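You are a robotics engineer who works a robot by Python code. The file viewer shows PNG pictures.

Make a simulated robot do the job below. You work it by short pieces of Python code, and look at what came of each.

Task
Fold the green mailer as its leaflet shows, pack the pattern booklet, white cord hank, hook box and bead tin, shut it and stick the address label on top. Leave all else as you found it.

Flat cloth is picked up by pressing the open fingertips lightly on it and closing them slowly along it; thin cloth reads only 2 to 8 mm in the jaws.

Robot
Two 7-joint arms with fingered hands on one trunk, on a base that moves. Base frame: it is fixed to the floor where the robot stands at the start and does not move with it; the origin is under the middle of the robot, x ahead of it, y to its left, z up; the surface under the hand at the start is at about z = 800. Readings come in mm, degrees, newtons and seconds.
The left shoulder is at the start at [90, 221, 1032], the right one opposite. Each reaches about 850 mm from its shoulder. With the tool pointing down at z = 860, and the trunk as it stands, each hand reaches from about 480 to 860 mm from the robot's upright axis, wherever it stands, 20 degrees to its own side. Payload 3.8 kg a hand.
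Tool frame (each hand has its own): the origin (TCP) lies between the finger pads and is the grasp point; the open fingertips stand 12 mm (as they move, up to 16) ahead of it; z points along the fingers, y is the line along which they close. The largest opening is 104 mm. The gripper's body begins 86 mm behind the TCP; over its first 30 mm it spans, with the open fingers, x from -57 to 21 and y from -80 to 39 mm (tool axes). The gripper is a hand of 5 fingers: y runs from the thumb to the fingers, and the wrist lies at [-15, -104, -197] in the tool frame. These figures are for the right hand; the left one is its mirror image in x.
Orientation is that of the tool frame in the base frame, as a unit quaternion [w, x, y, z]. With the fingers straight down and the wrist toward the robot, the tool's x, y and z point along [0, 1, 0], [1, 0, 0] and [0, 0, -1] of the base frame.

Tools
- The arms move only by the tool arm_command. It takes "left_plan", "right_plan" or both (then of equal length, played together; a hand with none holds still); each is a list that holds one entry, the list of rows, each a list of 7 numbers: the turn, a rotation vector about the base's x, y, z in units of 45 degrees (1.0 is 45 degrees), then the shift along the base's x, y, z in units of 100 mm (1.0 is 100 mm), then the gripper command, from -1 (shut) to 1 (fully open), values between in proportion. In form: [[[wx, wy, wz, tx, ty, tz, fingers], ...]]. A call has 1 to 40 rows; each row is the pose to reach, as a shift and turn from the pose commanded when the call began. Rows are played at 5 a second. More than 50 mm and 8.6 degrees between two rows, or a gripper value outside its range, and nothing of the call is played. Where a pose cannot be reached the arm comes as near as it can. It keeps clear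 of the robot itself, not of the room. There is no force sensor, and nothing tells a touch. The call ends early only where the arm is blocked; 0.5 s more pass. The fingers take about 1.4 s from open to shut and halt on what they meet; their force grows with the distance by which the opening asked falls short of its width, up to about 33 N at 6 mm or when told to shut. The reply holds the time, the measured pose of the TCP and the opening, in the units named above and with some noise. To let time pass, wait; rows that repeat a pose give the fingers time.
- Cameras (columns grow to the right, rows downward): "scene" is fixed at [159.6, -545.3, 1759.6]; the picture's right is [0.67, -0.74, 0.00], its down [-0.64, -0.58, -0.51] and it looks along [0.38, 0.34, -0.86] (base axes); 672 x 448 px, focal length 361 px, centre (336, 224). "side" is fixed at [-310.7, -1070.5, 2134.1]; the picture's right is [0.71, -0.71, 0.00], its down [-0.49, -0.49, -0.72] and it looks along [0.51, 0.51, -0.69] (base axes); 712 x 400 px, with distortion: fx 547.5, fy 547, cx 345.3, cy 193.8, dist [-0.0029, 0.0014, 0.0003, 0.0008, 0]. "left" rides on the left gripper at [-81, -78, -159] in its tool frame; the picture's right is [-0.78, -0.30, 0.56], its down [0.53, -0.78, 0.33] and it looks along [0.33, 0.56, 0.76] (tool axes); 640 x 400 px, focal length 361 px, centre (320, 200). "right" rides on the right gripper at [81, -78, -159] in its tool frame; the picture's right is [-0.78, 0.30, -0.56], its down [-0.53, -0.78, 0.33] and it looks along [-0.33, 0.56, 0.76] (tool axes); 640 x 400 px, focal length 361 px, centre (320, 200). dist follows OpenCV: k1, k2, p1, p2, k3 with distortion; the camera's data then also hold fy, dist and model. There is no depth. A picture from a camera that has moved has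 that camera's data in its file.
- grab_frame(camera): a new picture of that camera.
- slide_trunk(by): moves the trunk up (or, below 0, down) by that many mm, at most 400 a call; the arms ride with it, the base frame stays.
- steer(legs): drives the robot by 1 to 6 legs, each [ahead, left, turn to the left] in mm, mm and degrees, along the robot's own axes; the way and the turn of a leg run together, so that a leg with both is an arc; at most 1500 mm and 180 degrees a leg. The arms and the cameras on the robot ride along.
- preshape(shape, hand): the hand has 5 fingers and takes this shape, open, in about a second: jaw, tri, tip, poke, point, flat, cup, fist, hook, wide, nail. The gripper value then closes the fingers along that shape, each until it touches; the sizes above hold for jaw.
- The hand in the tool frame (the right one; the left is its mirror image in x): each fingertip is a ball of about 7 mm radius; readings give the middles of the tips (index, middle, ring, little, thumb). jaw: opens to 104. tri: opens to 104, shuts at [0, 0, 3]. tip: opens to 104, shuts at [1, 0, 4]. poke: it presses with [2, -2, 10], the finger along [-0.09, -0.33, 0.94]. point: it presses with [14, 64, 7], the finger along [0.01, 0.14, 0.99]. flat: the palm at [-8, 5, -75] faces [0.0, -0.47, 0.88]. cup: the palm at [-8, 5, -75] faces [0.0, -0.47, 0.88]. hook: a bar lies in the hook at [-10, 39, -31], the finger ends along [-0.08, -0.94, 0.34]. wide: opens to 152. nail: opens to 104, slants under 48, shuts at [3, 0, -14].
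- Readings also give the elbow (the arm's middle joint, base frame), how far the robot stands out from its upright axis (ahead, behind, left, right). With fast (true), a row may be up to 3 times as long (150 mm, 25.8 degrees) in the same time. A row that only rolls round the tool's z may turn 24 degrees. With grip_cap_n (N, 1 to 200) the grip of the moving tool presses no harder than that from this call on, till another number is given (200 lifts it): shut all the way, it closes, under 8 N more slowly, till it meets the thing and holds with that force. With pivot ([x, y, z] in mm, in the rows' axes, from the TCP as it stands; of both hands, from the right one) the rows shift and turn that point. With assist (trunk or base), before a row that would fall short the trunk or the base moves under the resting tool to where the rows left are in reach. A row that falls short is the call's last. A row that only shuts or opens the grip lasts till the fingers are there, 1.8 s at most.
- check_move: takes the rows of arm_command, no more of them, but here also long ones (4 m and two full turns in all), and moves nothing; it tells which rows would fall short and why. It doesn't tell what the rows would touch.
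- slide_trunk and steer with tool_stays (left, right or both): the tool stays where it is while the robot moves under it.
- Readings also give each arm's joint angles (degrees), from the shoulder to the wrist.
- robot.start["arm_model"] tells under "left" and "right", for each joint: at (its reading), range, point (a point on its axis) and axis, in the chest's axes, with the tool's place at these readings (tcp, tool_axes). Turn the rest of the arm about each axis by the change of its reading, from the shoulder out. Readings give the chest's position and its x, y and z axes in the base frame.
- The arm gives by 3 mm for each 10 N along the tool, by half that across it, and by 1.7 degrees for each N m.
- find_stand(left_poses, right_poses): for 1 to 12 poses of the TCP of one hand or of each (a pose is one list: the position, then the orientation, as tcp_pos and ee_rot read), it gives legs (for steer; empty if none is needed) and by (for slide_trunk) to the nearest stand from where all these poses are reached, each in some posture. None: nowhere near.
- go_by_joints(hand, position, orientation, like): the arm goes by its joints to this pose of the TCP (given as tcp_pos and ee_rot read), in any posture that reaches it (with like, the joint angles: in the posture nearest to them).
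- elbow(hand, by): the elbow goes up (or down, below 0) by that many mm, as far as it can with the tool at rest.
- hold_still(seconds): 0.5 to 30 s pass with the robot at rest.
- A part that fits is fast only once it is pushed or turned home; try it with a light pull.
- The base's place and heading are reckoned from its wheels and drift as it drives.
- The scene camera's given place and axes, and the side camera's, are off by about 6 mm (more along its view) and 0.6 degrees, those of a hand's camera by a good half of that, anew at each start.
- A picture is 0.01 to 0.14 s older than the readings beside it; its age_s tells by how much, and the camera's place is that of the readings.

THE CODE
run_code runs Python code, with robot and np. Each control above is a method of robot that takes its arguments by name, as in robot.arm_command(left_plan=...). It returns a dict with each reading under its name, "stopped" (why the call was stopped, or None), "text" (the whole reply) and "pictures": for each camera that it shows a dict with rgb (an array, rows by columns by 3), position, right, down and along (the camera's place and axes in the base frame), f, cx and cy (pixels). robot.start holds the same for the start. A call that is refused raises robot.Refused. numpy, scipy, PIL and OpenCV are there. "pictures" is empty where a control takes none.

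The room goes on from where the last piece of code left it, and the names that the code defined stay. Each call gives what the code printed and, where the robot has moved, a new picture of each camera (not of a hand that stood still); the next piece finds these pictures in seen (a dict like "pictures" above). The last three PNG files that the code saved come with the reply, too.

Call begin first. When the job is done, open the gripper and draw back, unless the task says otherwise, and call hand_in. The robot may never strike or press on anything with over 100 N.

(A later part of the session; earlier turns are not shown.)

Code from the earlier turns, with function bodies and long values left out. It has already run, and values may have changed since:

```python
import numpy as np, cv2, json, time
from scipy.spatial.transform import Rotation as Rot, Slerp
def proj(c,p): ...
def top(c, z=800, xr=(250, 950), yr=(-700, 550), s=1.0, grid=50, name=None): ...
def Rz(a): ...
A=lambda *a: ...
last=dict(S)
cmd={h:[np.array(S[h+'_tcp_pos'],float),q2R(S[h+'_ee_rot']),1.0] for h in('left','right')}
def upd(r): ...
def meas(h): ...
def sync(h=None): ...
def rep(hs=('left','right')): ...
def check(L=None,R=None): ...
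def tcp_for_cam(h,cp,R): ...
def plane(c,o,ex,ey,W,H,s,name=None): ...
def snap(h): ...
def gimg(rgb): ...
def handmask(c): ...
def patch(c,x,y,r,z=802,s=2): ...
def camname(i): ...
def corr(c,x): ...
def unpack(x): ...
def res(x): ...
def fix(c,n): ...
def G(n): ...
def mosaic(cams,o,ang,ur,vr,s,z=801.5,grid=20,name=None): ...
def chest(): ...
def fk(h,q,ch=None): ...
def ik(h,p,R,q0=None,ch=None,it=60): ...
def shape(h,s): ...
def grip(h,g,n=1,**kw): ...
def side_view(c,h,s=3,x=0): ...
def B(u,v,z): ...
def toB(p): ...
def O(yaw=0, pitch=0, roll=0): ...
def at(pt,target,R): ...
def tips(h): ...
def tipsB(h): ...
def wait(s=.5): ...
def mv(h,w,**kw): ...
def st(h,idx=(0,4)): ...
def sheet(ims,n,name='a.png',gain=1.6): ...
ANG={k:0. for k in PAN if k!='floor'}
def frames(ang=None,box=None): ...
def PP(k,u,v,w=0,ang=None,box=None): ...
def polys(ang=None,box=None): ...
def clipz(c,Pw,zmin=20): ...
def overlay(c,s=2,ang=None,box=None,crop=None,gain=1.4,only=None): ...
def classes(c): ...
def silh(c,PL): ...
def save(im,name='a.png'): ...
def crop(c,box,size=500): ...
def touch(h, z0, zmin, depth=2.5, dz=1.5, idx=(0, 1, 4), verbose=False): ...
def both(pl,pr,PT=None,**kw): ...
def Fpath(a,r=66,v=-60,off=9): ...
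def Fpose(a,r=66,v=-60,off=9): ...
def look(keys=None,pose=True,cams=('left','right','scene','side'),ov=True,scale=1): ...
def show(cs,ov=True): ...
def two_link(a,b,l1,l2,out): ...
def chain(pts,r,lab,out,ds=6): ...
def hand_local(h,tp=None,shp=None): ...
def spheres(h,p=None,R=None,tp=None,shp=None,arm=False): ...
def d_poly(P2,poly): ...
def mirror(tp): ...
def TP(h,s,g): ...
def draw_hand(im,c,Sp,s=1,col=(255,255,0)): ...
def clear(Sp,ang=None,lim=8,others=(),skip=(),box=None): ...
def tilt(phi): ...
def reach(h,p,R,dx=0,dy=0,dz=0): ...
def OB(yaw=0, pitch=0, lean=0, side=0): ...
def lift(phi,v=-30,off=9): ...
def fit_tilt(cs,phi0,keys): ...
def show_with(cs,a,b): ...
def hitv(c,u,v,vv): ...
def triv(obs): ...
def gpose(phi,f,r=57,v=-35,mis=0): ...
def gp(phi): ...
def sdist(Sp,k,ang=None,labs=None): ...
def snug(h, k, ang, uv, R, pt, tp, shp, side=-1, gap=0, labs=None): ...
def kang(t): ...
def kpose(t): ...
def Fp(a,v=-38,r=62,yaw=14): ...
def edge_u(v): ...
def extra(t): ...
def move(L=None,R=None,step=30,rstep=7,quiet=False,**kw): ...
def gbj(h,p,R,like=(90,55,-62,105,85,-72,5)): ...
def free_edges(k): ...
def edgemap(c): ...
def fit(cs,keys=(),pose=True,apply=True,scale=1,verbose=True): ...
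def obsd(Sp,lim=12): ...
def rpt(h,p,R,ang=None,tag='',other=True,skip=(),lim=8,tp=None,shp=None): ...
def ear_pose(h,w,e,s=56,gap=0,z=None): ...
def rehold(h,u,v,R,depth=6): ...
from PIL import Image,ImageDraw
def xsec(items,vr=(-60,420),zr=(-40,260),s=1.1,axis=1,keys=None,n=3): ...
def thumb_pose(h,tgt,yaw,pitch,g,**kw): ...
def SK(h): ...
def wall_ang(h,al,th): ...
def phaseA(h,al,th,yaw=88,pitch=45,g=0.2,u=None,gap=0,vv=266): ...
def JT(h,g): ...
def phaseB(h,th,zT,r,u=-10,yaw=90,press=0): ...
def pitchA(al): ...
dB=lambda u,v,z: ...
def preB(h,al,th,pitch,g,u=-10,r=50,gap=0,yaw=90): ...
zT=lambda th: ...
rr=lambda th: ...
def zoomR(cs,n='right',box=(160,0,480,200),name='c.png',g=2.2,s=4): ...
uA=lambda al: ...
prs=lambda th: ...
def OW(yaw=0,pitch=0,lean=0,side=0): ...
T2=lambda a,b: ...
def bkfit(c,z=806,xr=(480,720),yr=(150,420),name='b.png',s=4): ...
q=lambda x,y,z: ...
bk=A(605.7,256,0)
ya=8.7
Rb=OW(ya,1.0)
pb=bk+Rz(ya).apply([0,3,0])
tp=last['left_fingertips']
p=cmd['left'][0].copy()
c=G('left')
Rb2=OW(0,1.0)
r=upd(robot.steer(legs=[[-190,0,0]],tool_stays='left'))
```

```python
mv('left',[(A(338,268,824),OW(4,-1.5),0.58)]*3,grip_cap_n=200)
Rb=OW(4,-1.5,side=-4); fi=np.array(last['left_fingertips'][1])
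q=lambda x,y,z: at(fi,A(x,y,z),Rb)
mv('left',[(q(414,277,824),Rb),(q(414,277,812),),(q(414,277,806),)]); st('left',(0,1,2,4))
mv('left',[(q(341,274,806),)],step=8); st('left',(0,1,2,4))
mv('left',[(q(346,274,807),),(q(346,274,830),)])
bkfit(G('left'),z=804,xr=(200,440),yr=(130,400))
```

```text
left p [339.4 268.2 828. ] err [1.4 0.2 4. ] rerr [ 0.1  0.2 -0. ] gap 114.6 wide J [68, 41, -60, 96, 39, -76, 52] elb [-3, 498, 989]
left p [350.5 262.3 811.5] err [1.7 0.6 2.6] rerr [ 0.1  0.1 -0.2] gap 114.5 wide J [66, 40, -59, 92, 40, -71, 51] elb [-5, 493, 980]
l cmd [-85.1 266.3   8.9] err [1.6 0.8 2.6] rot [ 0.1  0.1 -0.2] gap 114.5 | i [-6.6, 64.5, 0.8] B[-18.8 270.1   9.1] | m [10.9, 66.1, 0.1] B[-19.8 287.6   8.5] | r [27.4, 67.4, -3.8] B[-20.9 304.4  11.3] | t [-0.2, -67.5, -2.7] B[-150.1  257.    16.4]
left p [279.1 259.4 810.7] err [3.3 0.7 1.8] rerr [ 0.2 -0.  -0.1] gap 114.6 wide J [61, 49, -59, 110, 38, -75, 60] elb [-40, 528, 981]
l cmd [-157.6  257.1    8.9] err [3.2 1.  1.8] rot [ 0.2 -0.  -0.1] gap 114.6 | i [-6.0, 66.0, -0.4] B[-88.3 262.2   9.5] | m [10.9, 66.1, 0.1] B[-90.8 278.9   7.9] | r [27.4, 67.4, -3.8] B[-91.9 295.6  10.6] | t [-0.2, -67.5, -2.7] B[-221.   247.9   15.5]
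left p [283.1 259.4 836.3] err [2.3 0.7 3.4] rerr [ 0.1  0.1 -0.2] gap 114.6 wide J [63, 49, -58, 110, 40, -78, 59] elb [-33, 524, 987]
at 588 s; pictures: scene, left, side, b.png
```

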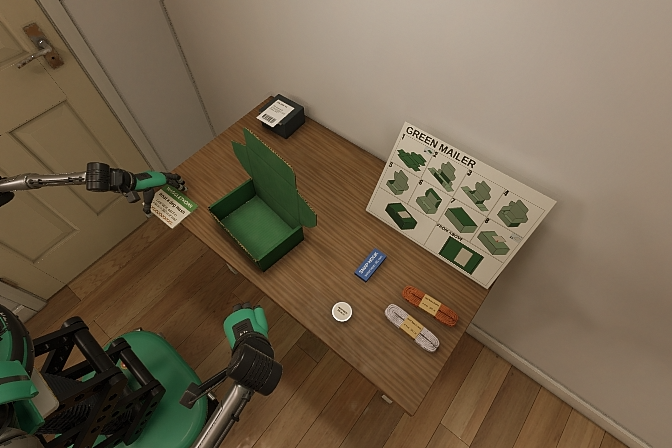

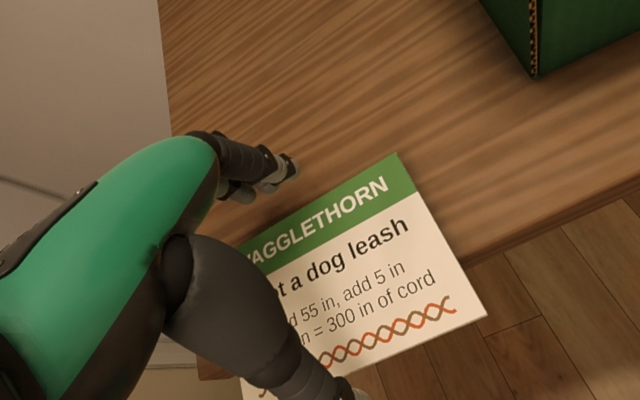

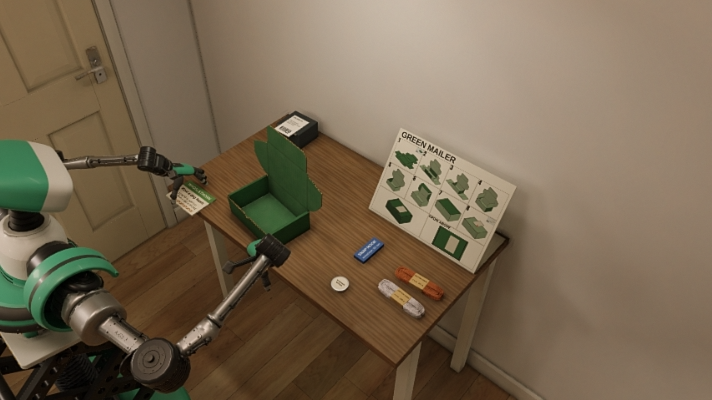

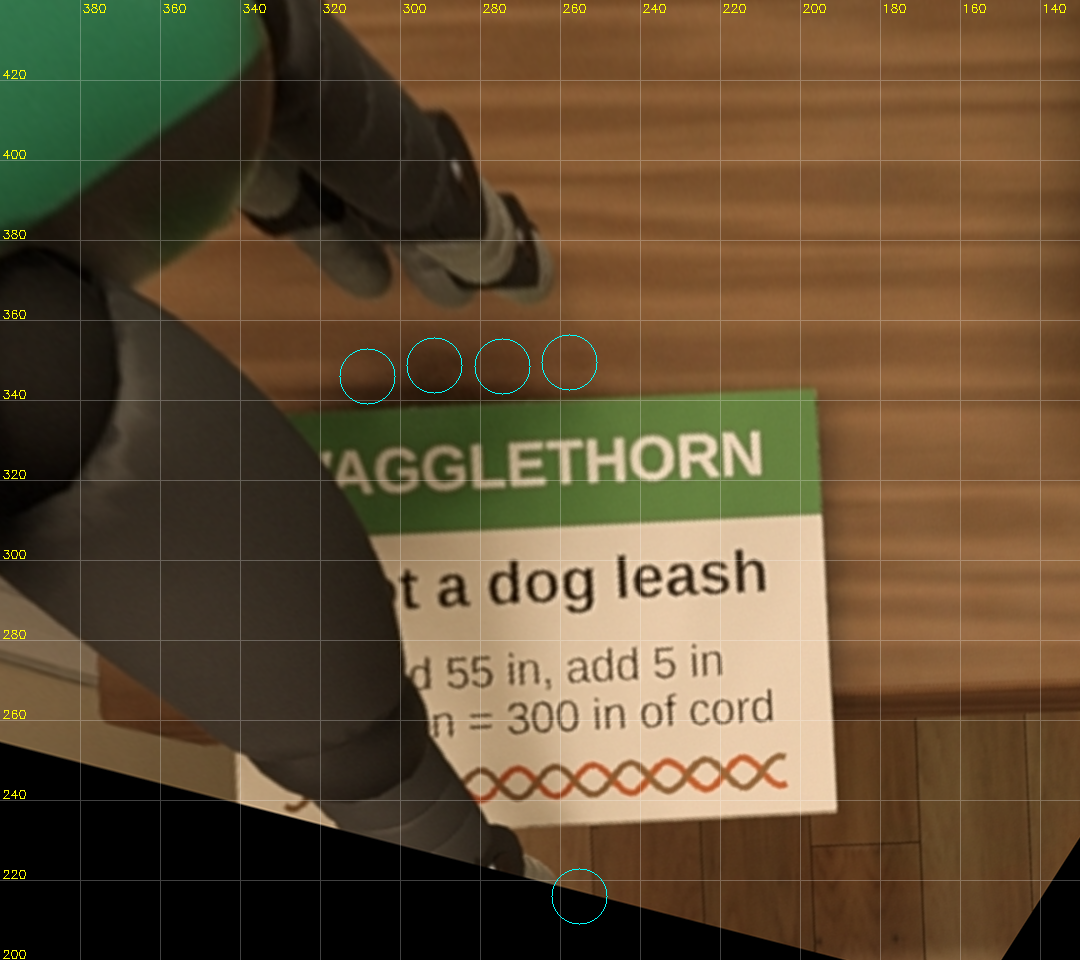

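```python
mv('left',[(A(285,265,930),OW(2.7,10))])
shape('left','jaw'); grip('left',-0.25)
tp=last['left_fingertips']
for pi in (60,72,80):
    for x in (190,246): rpt('left',A(x,265,803),OW(2.7,pi),tp=tp,shp='jaw',tag=f'{pi} {x}')
check(L=[(A(200,263,900),OW(2.7,45)),(A(190,263,803),OW(2.7,72)),(A(246,265,803),),(A(246,265,900),),(A(246,200,1000),OW(0,45)),(B(-20,0,200),OB(0,35)),(B(-20,0,85),OB(0,35))])
```

```text
left p [287.  264.2 933.9] err [ 2.  -0.8  3.9] rerr [-0.   0.2  0.1] gap 114.6 wide J [70, 51, -55, 119, 36, -85, 59] elb [-26, 535, 1019]
60 190 ok[40, 58, -88, 123, -67, -82, 112]  
60 246 ok[35, 53, -74, 116, -65, -72, 111]  
72 190 ok[46, 53, -98, 113, -78, -92, 119]  
72 246 ok[34, 49, -76, 106, -81, -77, 120]  
80 190 ok[50, 49, -105, 106, -82, -100, 123]  
80 246 ok[35, 45, -78, 99, -89, -83, 125]  
every row is in reach
left fingertips at the last pose, as now bent (base frame): [[415.0, -16.0, 898.0], [418.0, 1.0, 899.0], [418.0, 17.0, 903.0], [413.0, 32.0, 915.0], [375.0, -7.0, 872.0]]
at 592 s; pictures: scene, left, side
```

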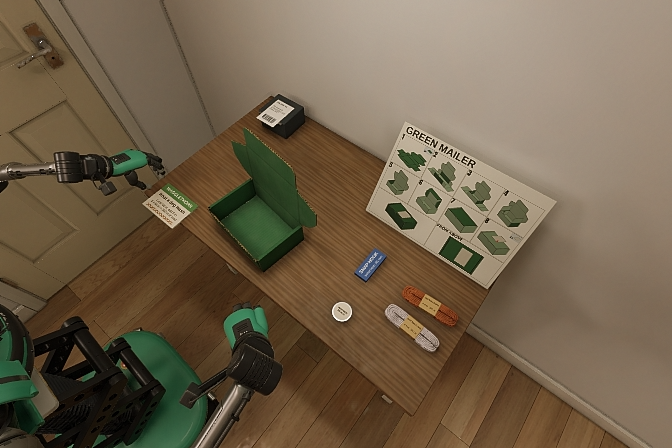

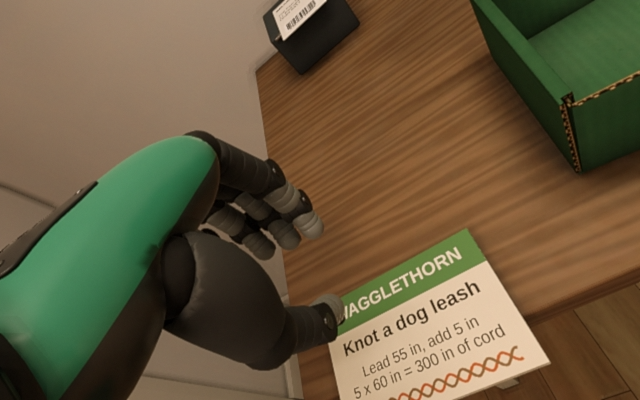

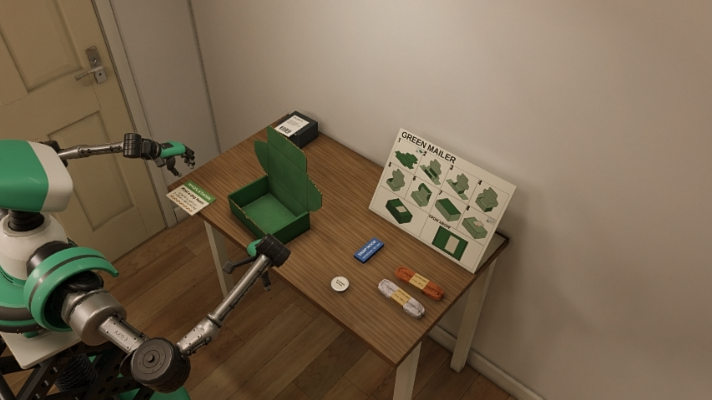

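```python
Rp=OW(2.7,70)
mv('left',[(A(200,263,900),OW(2.7,45)),(A(190,263,830),Rp),(A(190,263,802),)])
mv('left',[(A(244,265,802),)],step=12)
print(tips('left').round(1))
```

```text
left p [193.3 265.6 804.4] err [3.3 2.6 2.4] rerr [-0.2  0.1  0.1] gap 37.7 jaw J [34, 54, -83, 115, -80, -84, 116] elb [-128, 541, 926]
left p [247.  263.9 804.4] err [ 3.  -1.1  2.4] rerr [-0.2  0.1  0.1] gap 37.7 jaw J [39, 50, -81, 109, -76, -79, 118] elb [-109, 533, 922]
[[260.1 258.8 828.2]
 [259.9 275.4 828.2]
 [255.5 292.2 830.2]
 [242.3 305.7 836.6]
 [240.1 263.5 778.4]]
at 597 s; pictures: scene, left, side
```

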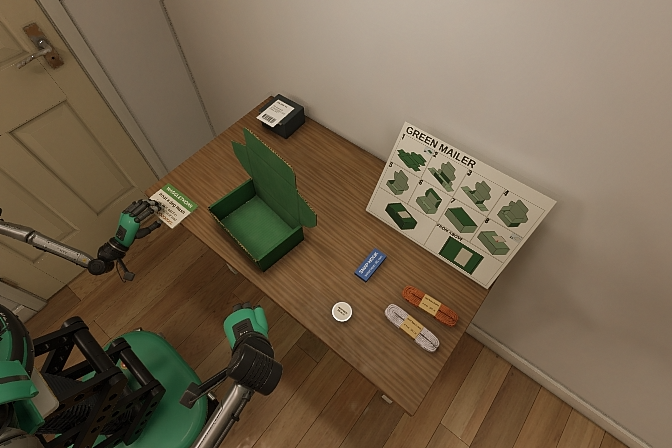

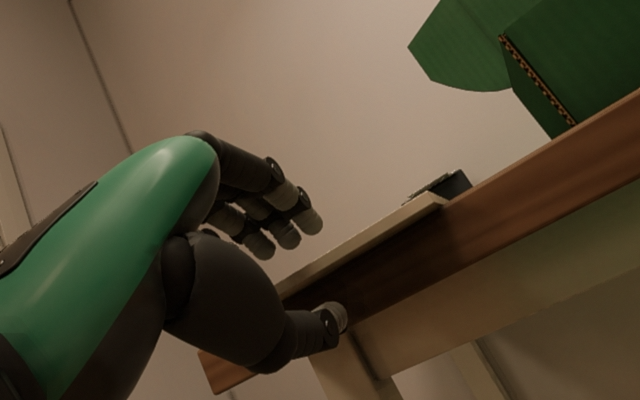

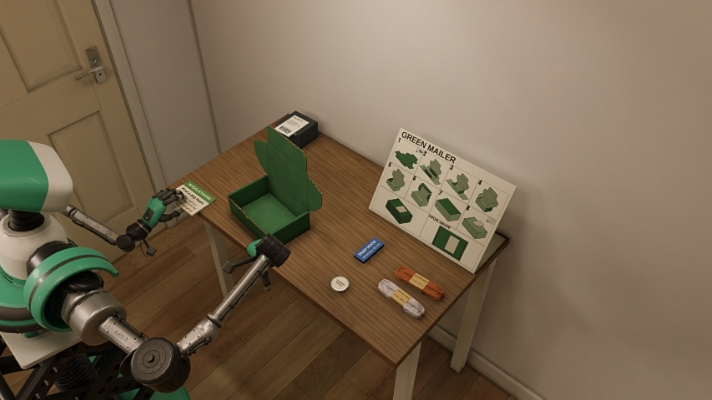

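```python
mv('left',[(A(247,265,800.5),)])
grip('left',-1,n=3,grip_cap_n=18)
print(last['left_finger_gap'],tips('left').round(1))
mv('left',[(A(246,265,808),),(A(244,265,825),),(A(240,265,860),)],step=10)
print(last['left_finger_gap'],last['left_fingertips'])
```

```text
left p [249.3 263.5 803.4] err [ 2.3 -1.5  2.9] rerr [-0.1  0.2  0.1] gap 37.7 jaw J [39, 50, -81, 108, -76, -78, 119] elb [-106, 530, 924]
6.1 [[253.8 260.7 809.3]
 [253.5 275.9 809.6]
 [249.  292.8 810.6]
 [236.8 305.9 812.8]
 [246.  264.1 794.3]]
left p [241.7 266.7 862.2] err [1.7 1.7 2.2] rerr [-0.1  0.3  0.2] gap 4.5 jaw J [40, 56, -77, 120, -71, -77, 111] elb [-115, 547, 945]
4.5 [[-8.0, 9.4, 4.5], [11.4, 7.8, 2.9], [28.3, 6.1, 0.0], [41.5, 6.8, -12.0], [-1.6, -7.7, 1.1]]
at 602 s; pictures: scene, left, side
```

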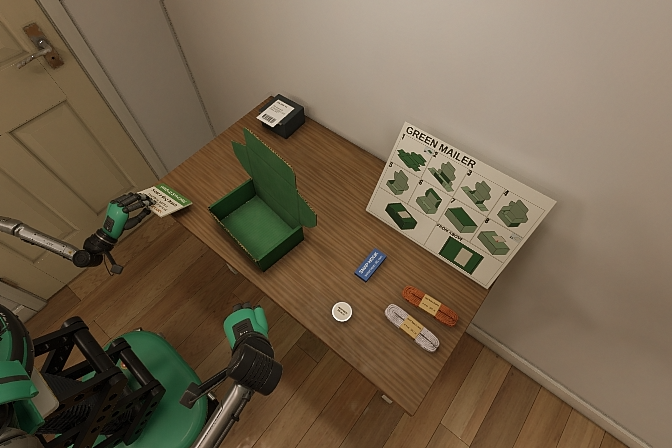

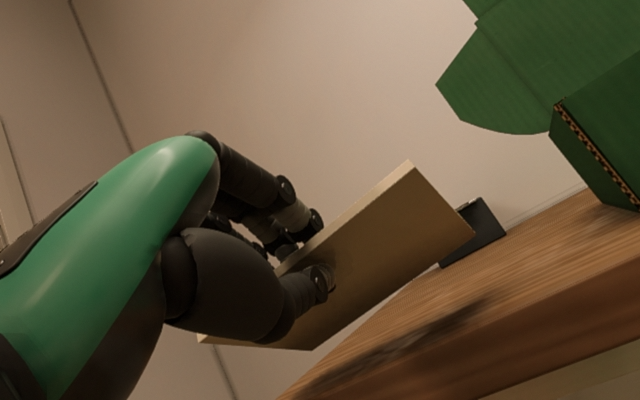

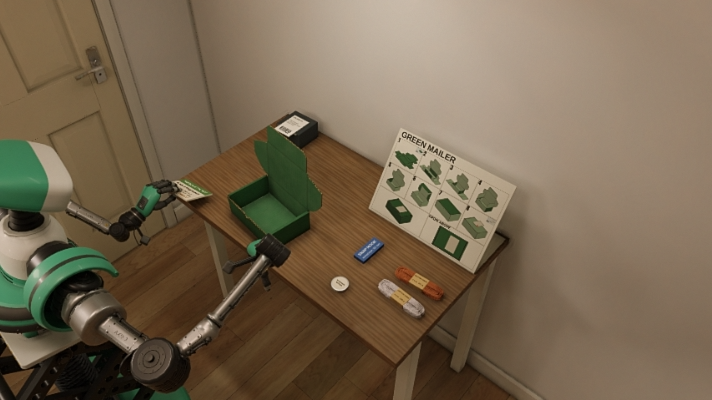

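```python
from scipy.optimize import least_squares
c=G('left'); p,R=meas('left')
obs=np.array([[415,166],[476,233],[312,350],[199,343]],float)
loc=np.array([[-74,0,0],[-74,0,105],[74,0,105],[74,0,0]],float)
def res(x): return (proj(c,p+R.apply(Rot.from_rotvec(x[3:]).apply(loc)+x[:3]))-obs).ravel()
s=least_squares(res,[3,-2,-13,0,0,0]); print(s.x[:3].round(1),np.degrees(s.x[3:]).round(1),s.fun.round(1))
BKL=Rot.from_rotvec(s.x[3:]).apply(loc)+s.x[:3]; print(BKL.round(1))
mv('left',[(A(235,262,950),OW(2.7,60)),(A(250,230,1010),OW(0,40))],step=20)
r=upd(robot.steer(legs=[[110,-130,0]],tool_stays='both')); print(extra(r['text']),r['stopped']); sync(); rep()
mv('left',[(B(-40,30,225),OB(0,32))],step=20)
cs=look(['F','K'])
```

```text
[ -1.1  -0.8 -16.5] [ 1.7 -1.  -6.9] [ 0.   0.1 -0.  -0.1  0.1  0.1 -0.1 -0.1]
[[-74.5   8.1 -17.7]
 [-76.6   5.   87.2]
 [ 70.3 -12.9  89.6]
 [ 72.4  -9.8 -15.3]]
left p [ 251.7  230.  1011.2] err [1.7 0.  1.2] rerr [-0.1 -0.2 -0.2] gap 2.9 jaw J [64, 55, -56, 140, 5, -83, 71] elb [-50, 546, 1002]
['cut short: leg 1'] None
left p [ 251.5  232.4 1011.1] err [0. 0. 0.] rerr [0. 0. 0.] gap 3.9 jaw J [64, 60, -55, 144, 6, -81, 72] elb [-53, 550, 1021]
right p [ 159.4 -297.2 1000.6] err [0. 0. 0.] rerr [0. 0. 0.] gap 78.4 jaw J [69, 91, -44, 100, 125, -85, -58] elb [-180, -423, 1113]
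left p [ 373.8   22.3 1025.4] err [ 0.2 -0.1  0.4] rerr [0.3 0.  0.1] gap 3.9 jaw J [82, 12, -64, 95, 8, -82, 62] elb [84, 342, 1020]
fit o [413.  -13.9 800. ] a -5.34 {'F': 83.0, 'K': 89.1}
at 608 s; pictures: scene, left, side, a.png
```

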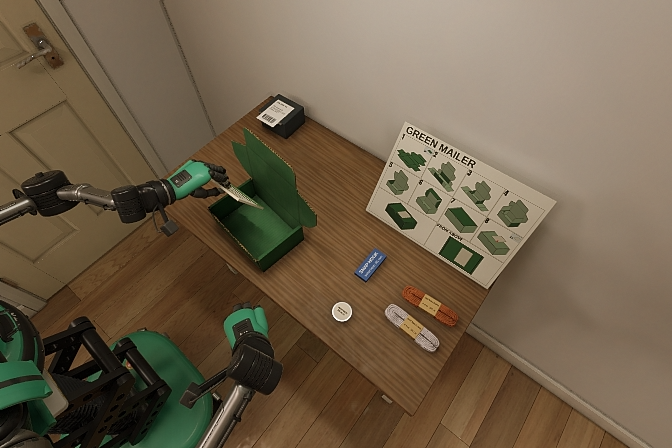

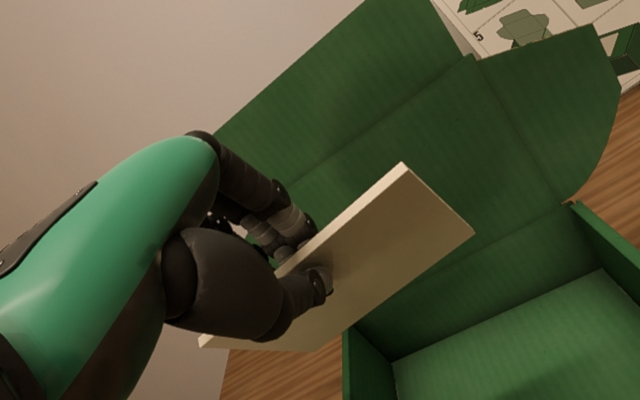

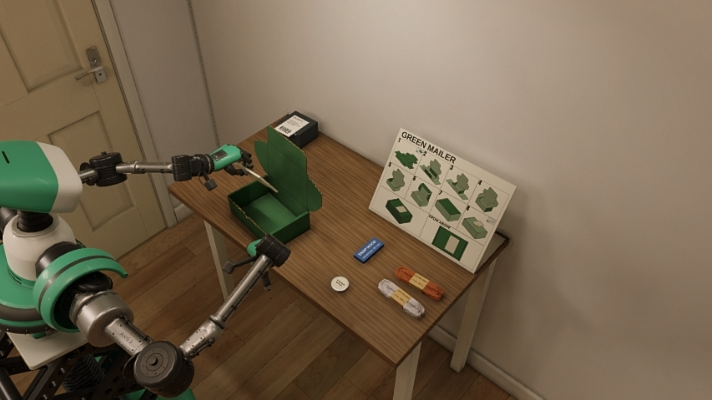

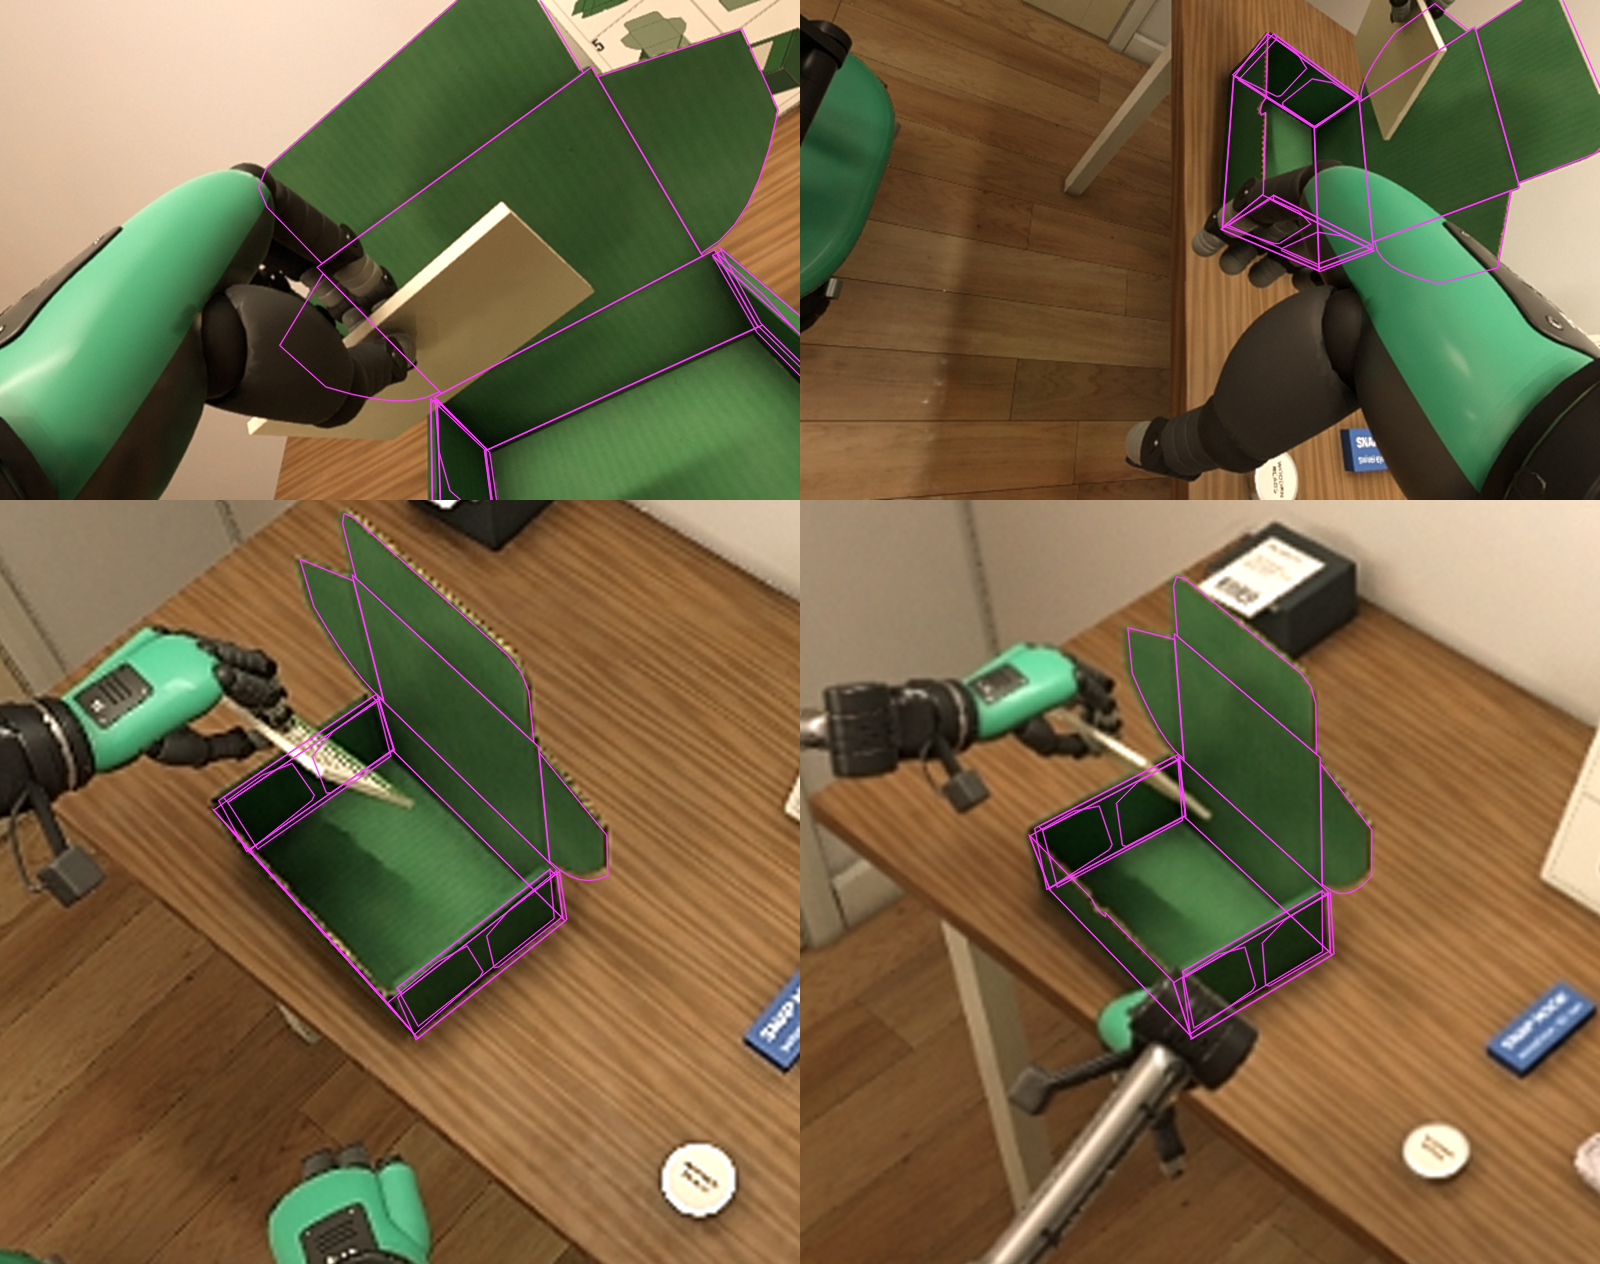

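```python
ANG['F']=86.4
r=upd(robot.steer(legs=[[70,-100,0]],tool_stays='both')); print(extra(r['text']),r['stopped']); sync(); rep(); print(last['chest position'])
cs=look(['K'])
Rl=Rot.from_rotvec(s.x[3:]); far=(BKL[1]+BKL[2])/2
def bkpose(pi,u,z,v=0):
    R=OB(0,pi)*Rl.inv(); return at(far,B(u,v,z),R),R
it=[]
for pi in (30,34):
    p,R=bkpose(pi,52,3)
    rpt('left',p,R,tag=f'{pi} {toB(p).round()}',lim=20); it.append(([spheres('left',p,R)],None,f'{pi}'))
def lowpose(inc,pi,g,uf=52):
    R=OB(0,pi); a=np.radians(inc); t=A(uf-88*np.cos(a)-8*np.sin(a),0,2+88*np.sin(a)-8*np.cos(a))
    return at(np.array(JT('left',g)[4]),B(*t),R),R,g
for inc,pi in ((50,27),(40,20),(30,13),(22,10)):
    p,R,g=lowpose(inc,pi,-0.2); rpt('left',p,R,tag=f'{inc} {toB(p).round()}',lim=20,tp=JT('left',g),shp='jaw'); it.append(([spheres('left',p,R,JT('left',g),'jaw')],None,f'{inc}'))
xsec(it,vr=(-280,140),axis=0,keys=['F','K','lid','floor','tuck'],s=1.2)
```

```text
[] None
left p [ 376.4   22.4 1024.8] err [0. 0. 0.] rerr [0. 0. 0.] gap 5.1 jaw J [75, 33, -58, 122, 13, -88, 62] elb [111, 343, 1003]
right p [ 158.7 -296.4  998.9] err [0. 0. 0.] rerr [0. 0. 0.] gap 78.4 jaw J [70, 103, -45, 127, 130, -70, -46] elb [-169, -518, 1146]
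[-172.1, -6.9, 1113.4]
fit o [410.4 -14.3 800. ] a -5.25 {'K': 88.7}
30 [ 9.  1. 80.] ok[73, 31, -78, 106, 1, -67, 72]  
34 [ 4.  1. 77.] ok[69, 31, -77, 108, -7, -67, 73]  
50 [12. -0. 79.] ok[77, 28, -80, 103, 8, -72, 77]  
40 [ 4. -0. 65.] ok[79, 28, -81, 101, 17, -73, 75]  
30 [-2. -0. 48.] ok[82, 27, -82, 98, 26, -73, 73]  
22 [-6. -0. 35.] ok[82, 26, -83, 97, 29, -72, 72] thumb-floor+:18 thumb-F+:20 thumb-table:20
at 611 s; pictures: scene, side, a.png, b.png
```

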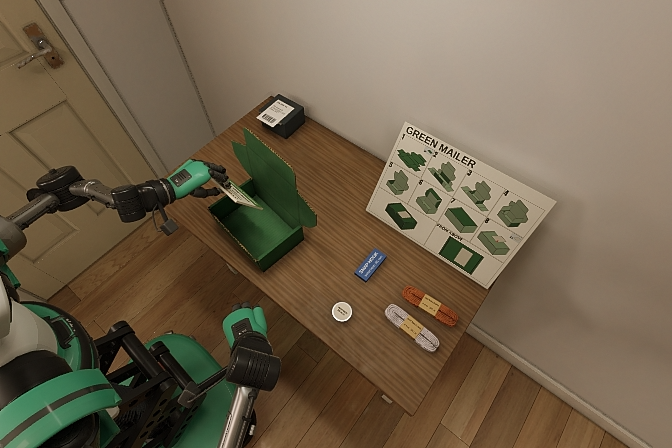

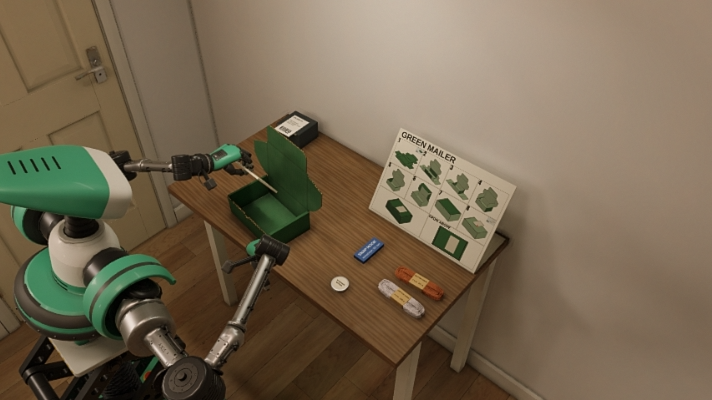

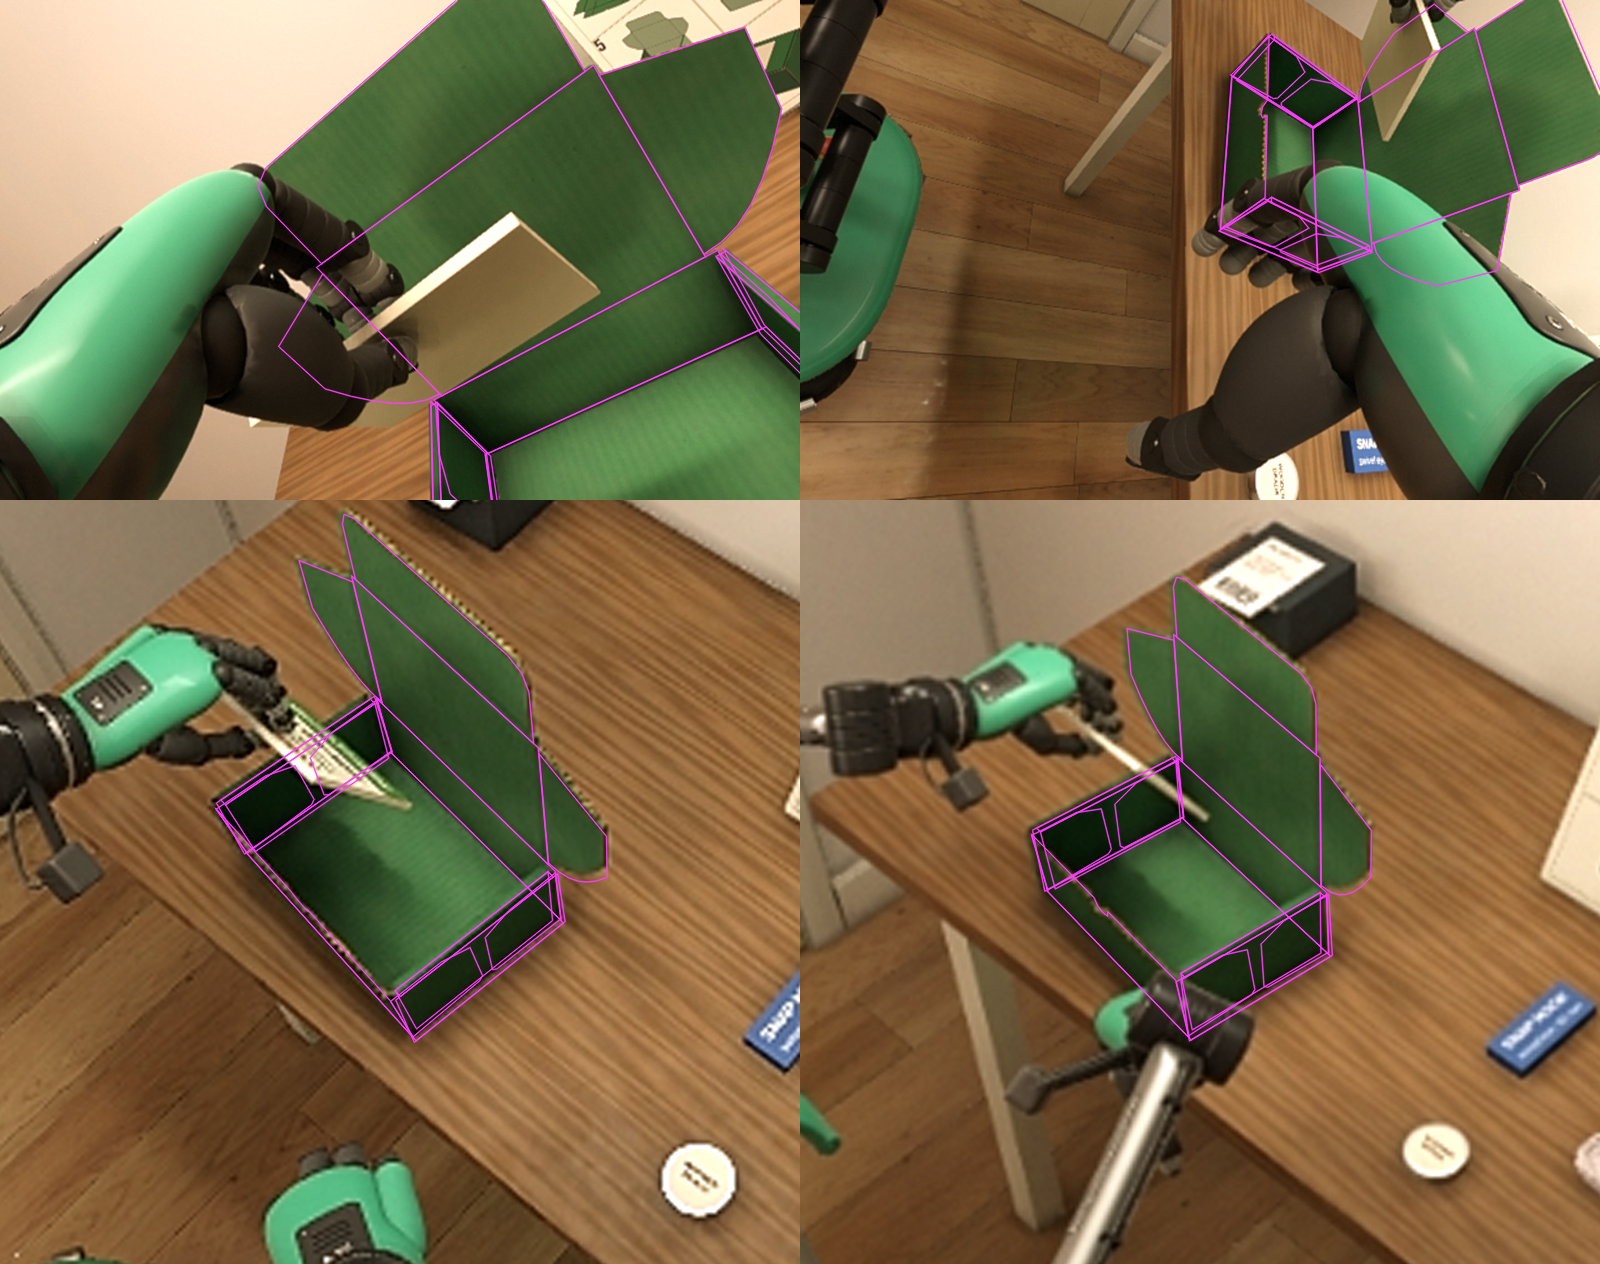

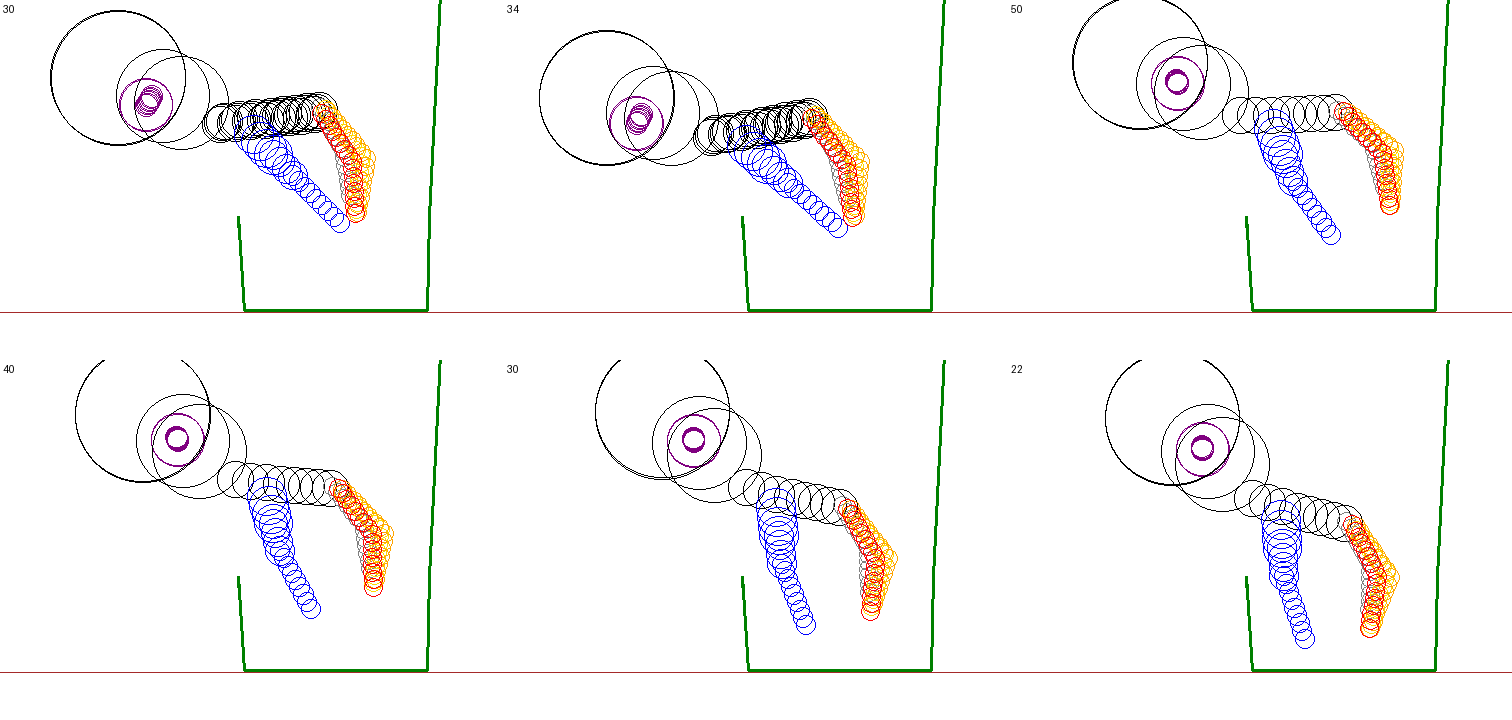

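```python
c=cs['left']; p,R=meas('left')
obs3=np.array([[415,178],[479,234],[200,341]],float); x0=s.x.copy()
def res3(x): return np.r_[(proj(c,p+R.apply(Rot.from_rotvec(x[3:]).apply(loc[[0,1,3]])+x[:3]))-obs3).ravel(),(x[:3]-x0[:3])*.3]
s=least_squares(res3,x0); print(s.x[:3].round(1),np.degrees(s.x[3:]).round(1),s.fun.round(1))
BKL=Rot.from_rotvec(s.x[3:]).apply(loc)+s.x[:3]; Rl=Rot.from_rotvec(s.x[3:]); far=(BKL[1]+BKL[2])/2
p,R=bkpose(42,52,3); rpt('left',p,R,lim=20)
mv('left',[bkpose(38,30,120),bkpose(42,45,50),bkpose(42,52,12),bkpose(42,52,3.5)],step=15)
c=G('left')
def lowpose(inc,pi,g,r,uf=52):
    R=OB(0,pi); a=np.radians(inc); t=A(uf-r*np.cos(a)-8*np.sin(a),0,2+r*np.sin(a)-8*np.cos(a))
    return at(np.array(JT('left',g)[4]),B(*t),R),R,g
W=[lowpose(47,42,-0.75,88),lowpose(45,41,-0.5,88),lowpose(42,39,-0.25,89),lowpose(36,33,-0.1,92),lowpose(29,27,0,96),lowpose(22,22,0,100),lowpose(16,17,0,104),lowpose(12,12,0,110),lowpose(11,8,0,117)]
for w in W: print(clear(spheres('left',w[0],w[1],JT('left',w[2]),'jaw'),lim=10))
mv('left',W,step=8,grip_cap_n=200)
p=cmd['left'][0].copy()
mv('left',[(p+dB(0,0,50),),(p+dB(-20,30,130),OB(-10,10))],step=15)
cs=look(['K'])
```

```text
[  1.9  -4.2 -16.3] [-0.4 -2.9 -3.6] [ 0.  -0.1 -0.   0.   0.  -0.1  0.9 -1.   0.1]
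 ok[64, 29, -78, 108, -19, -71, 78] thumb-F+:16 
left p [404.  -16.  872.5] err [-2.  -0.8  0.5] rerr [0.  0.1 0.2] gap 5.2 jaw J [63, 29, -76, 109, -20, -72, 77] elb [87, 326, 946]




thumb-F+:7
thumb-F+:2
thumb-F+:-2
thumb-floor+:7 thumb-F+:-6 thumb-table:9
thumb-floor+:7 thumb-F+:-9 thumb-table:8
left p [376.7 -12.3 823.9] err [-1.4 -0.8 -0.1] rerr [ 0.3 -0.1 -0. ] gap 52.8 jaw J [66, 25, -68, 102, 20, -80, 63] elb [104, 308, 955]
left p [360.6  23.1 953.8] err [-0.3  2.9 -0.2] rerr [0.  0.  0.1] gap 52.1 jaw J [74, 34, -56, 114, 38, -85, 50] elb [110, 352, 1003]
fit o [395.9 -15.  800. ] a -4.21 {'K': 88.4}
at 620 s; pictures: scene, left, side, a.png
```

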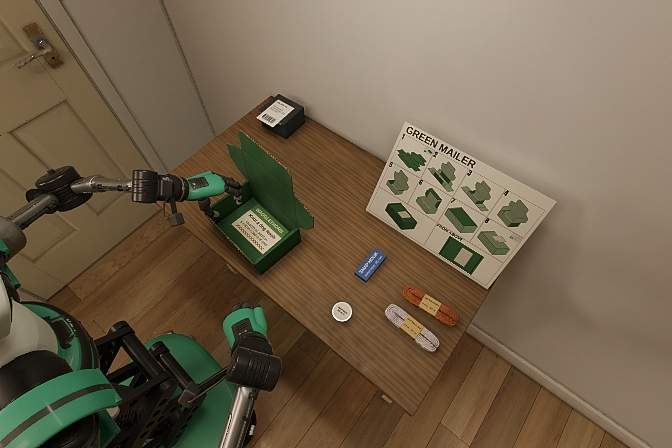

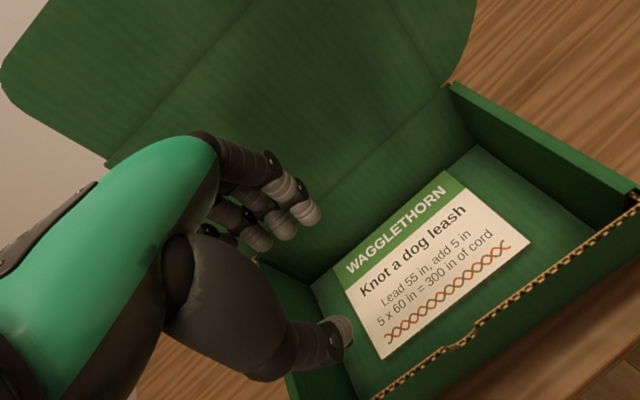

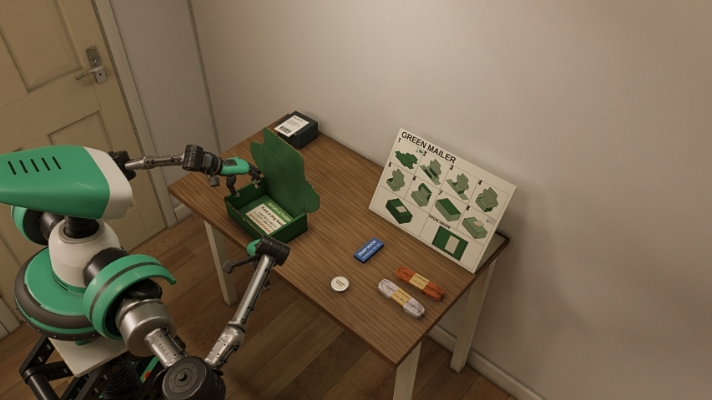

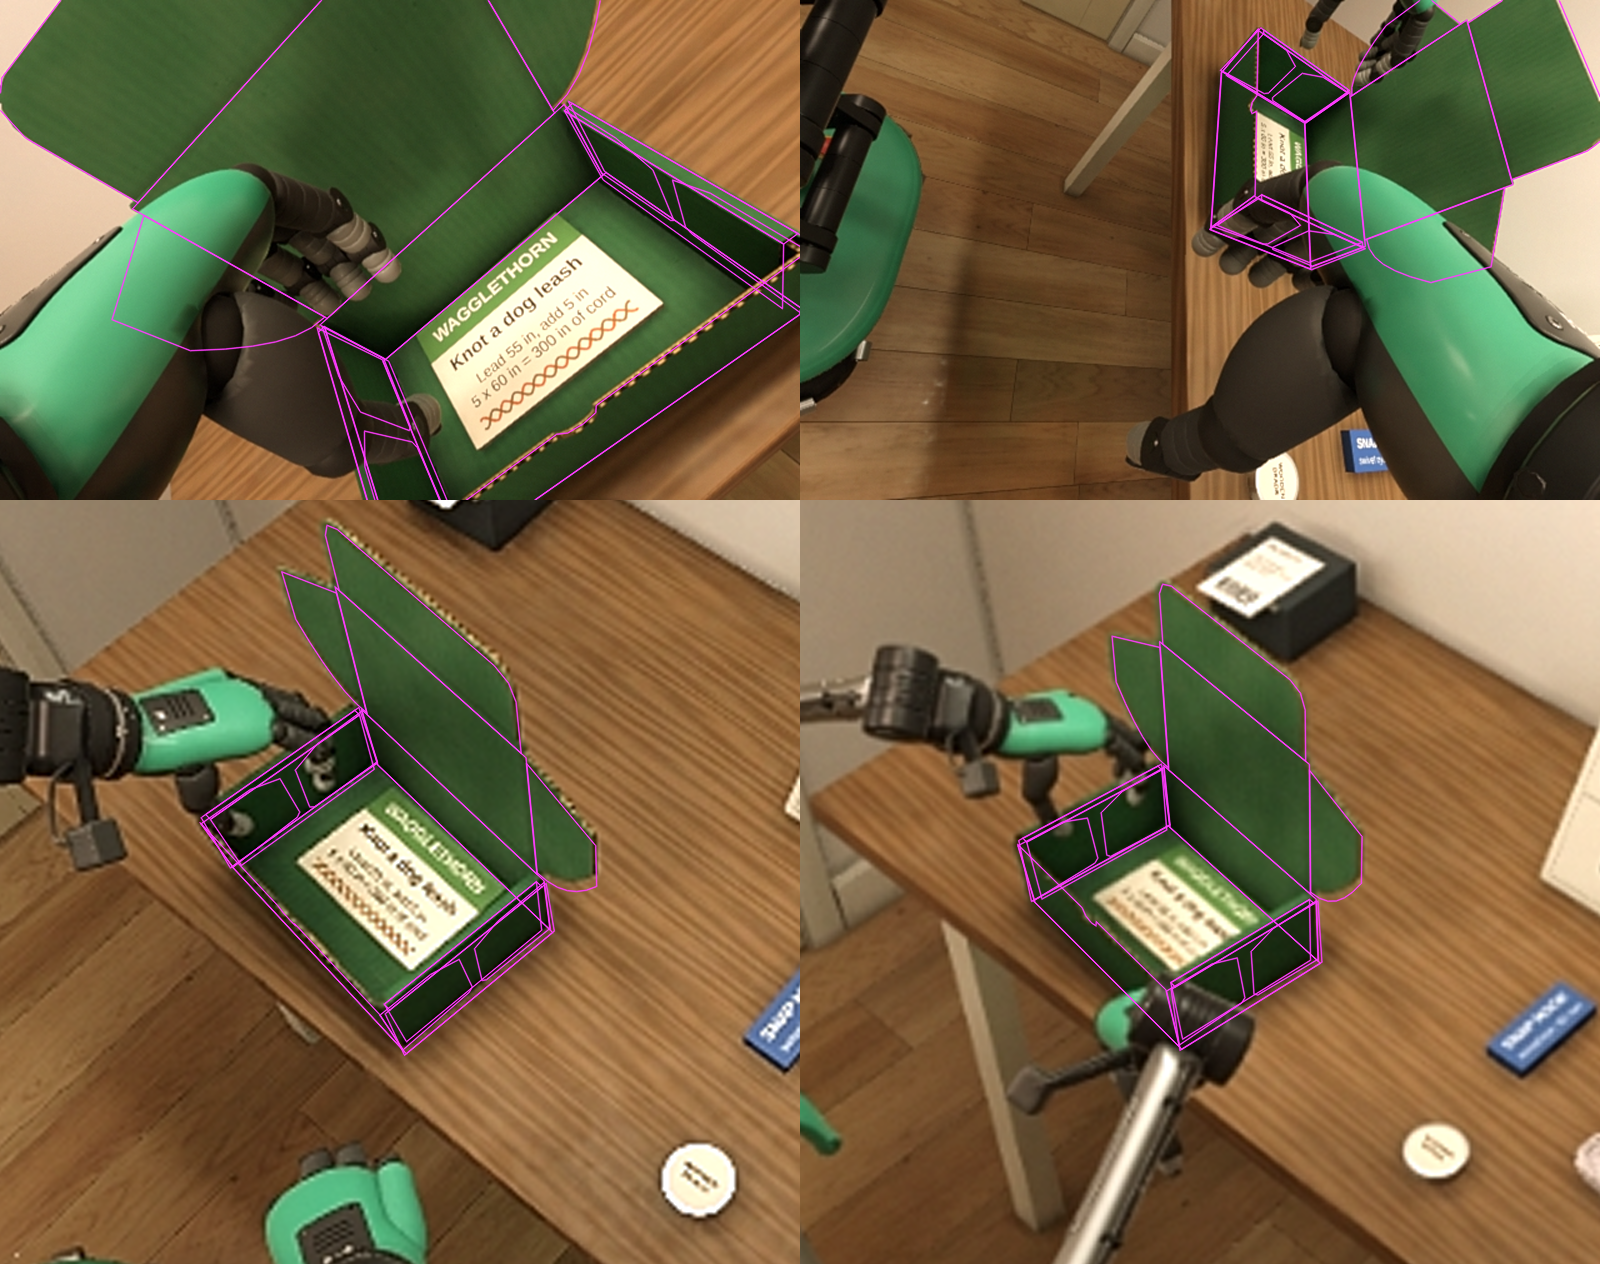

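```python
mv('left',[(A(300,200,1000),OW(-30,5)),(A(290,330,1000),OW(-60,5),0.0)])
print(reach('right',A(400,-450,930),OW(0,0)),reach('right',A(420,-610,930),OW(0,0)))
mv('right',[(A(300,-380,980),OW(30,0),1.0),(A(400,-450,930),OW(0,0))])
r1=G('right')
mv('right',[(A(430,-610,920),OW(0,0))])
r2=G('right')
Image.fromarray(np.hstack([np.array(Image.fromarray(c['rgb']).resize((960,600),Image.LANCZOS)) for c in (r1,r2)])).point(lambda x:min(255,x*1.4)).save('a.png')
Image.fromarray(np.hstack([top(c,820,(330,640),(-640,-270),2.4,20) for c in (r1,r2)])).point(lambda x:min(255,x*1.4)).save('b.png')
```

```text
left p [ 288.7  329.7 1000.9] err [-1.3 -0.3  0.9] rerr [-0.1 -0.4 -0.2] gap 52.1 jaw J [55, 82, -27, 100, 116, -78, -43] elb [-66, 498, 1084]
ok[86, 73, -67, 87, 77, -61, 13] ok[91, 61, -63, 41, 88, -64, -25]
right p [ 397.8 -448.8  930.9] err [-2.2  1.2  0.9] rerr [ 0.2 -0.2  0. ] gap 103.4 jaw J [68, 69, -44, 87, 71, -67, 11] elb [-28, -498, 1056]
right p [ 431.4 -610.1  919.6] err [ 1.4 -0.1 -0.4] rerr [ 0.2 -0.1  0.2] gap 103.4 jaw J [84, 54, -43, 35, 74, -67, -29] elb [44, -458, 1076]
at 627 s; pictures: scene, right, left, side, a.png, b.png
```

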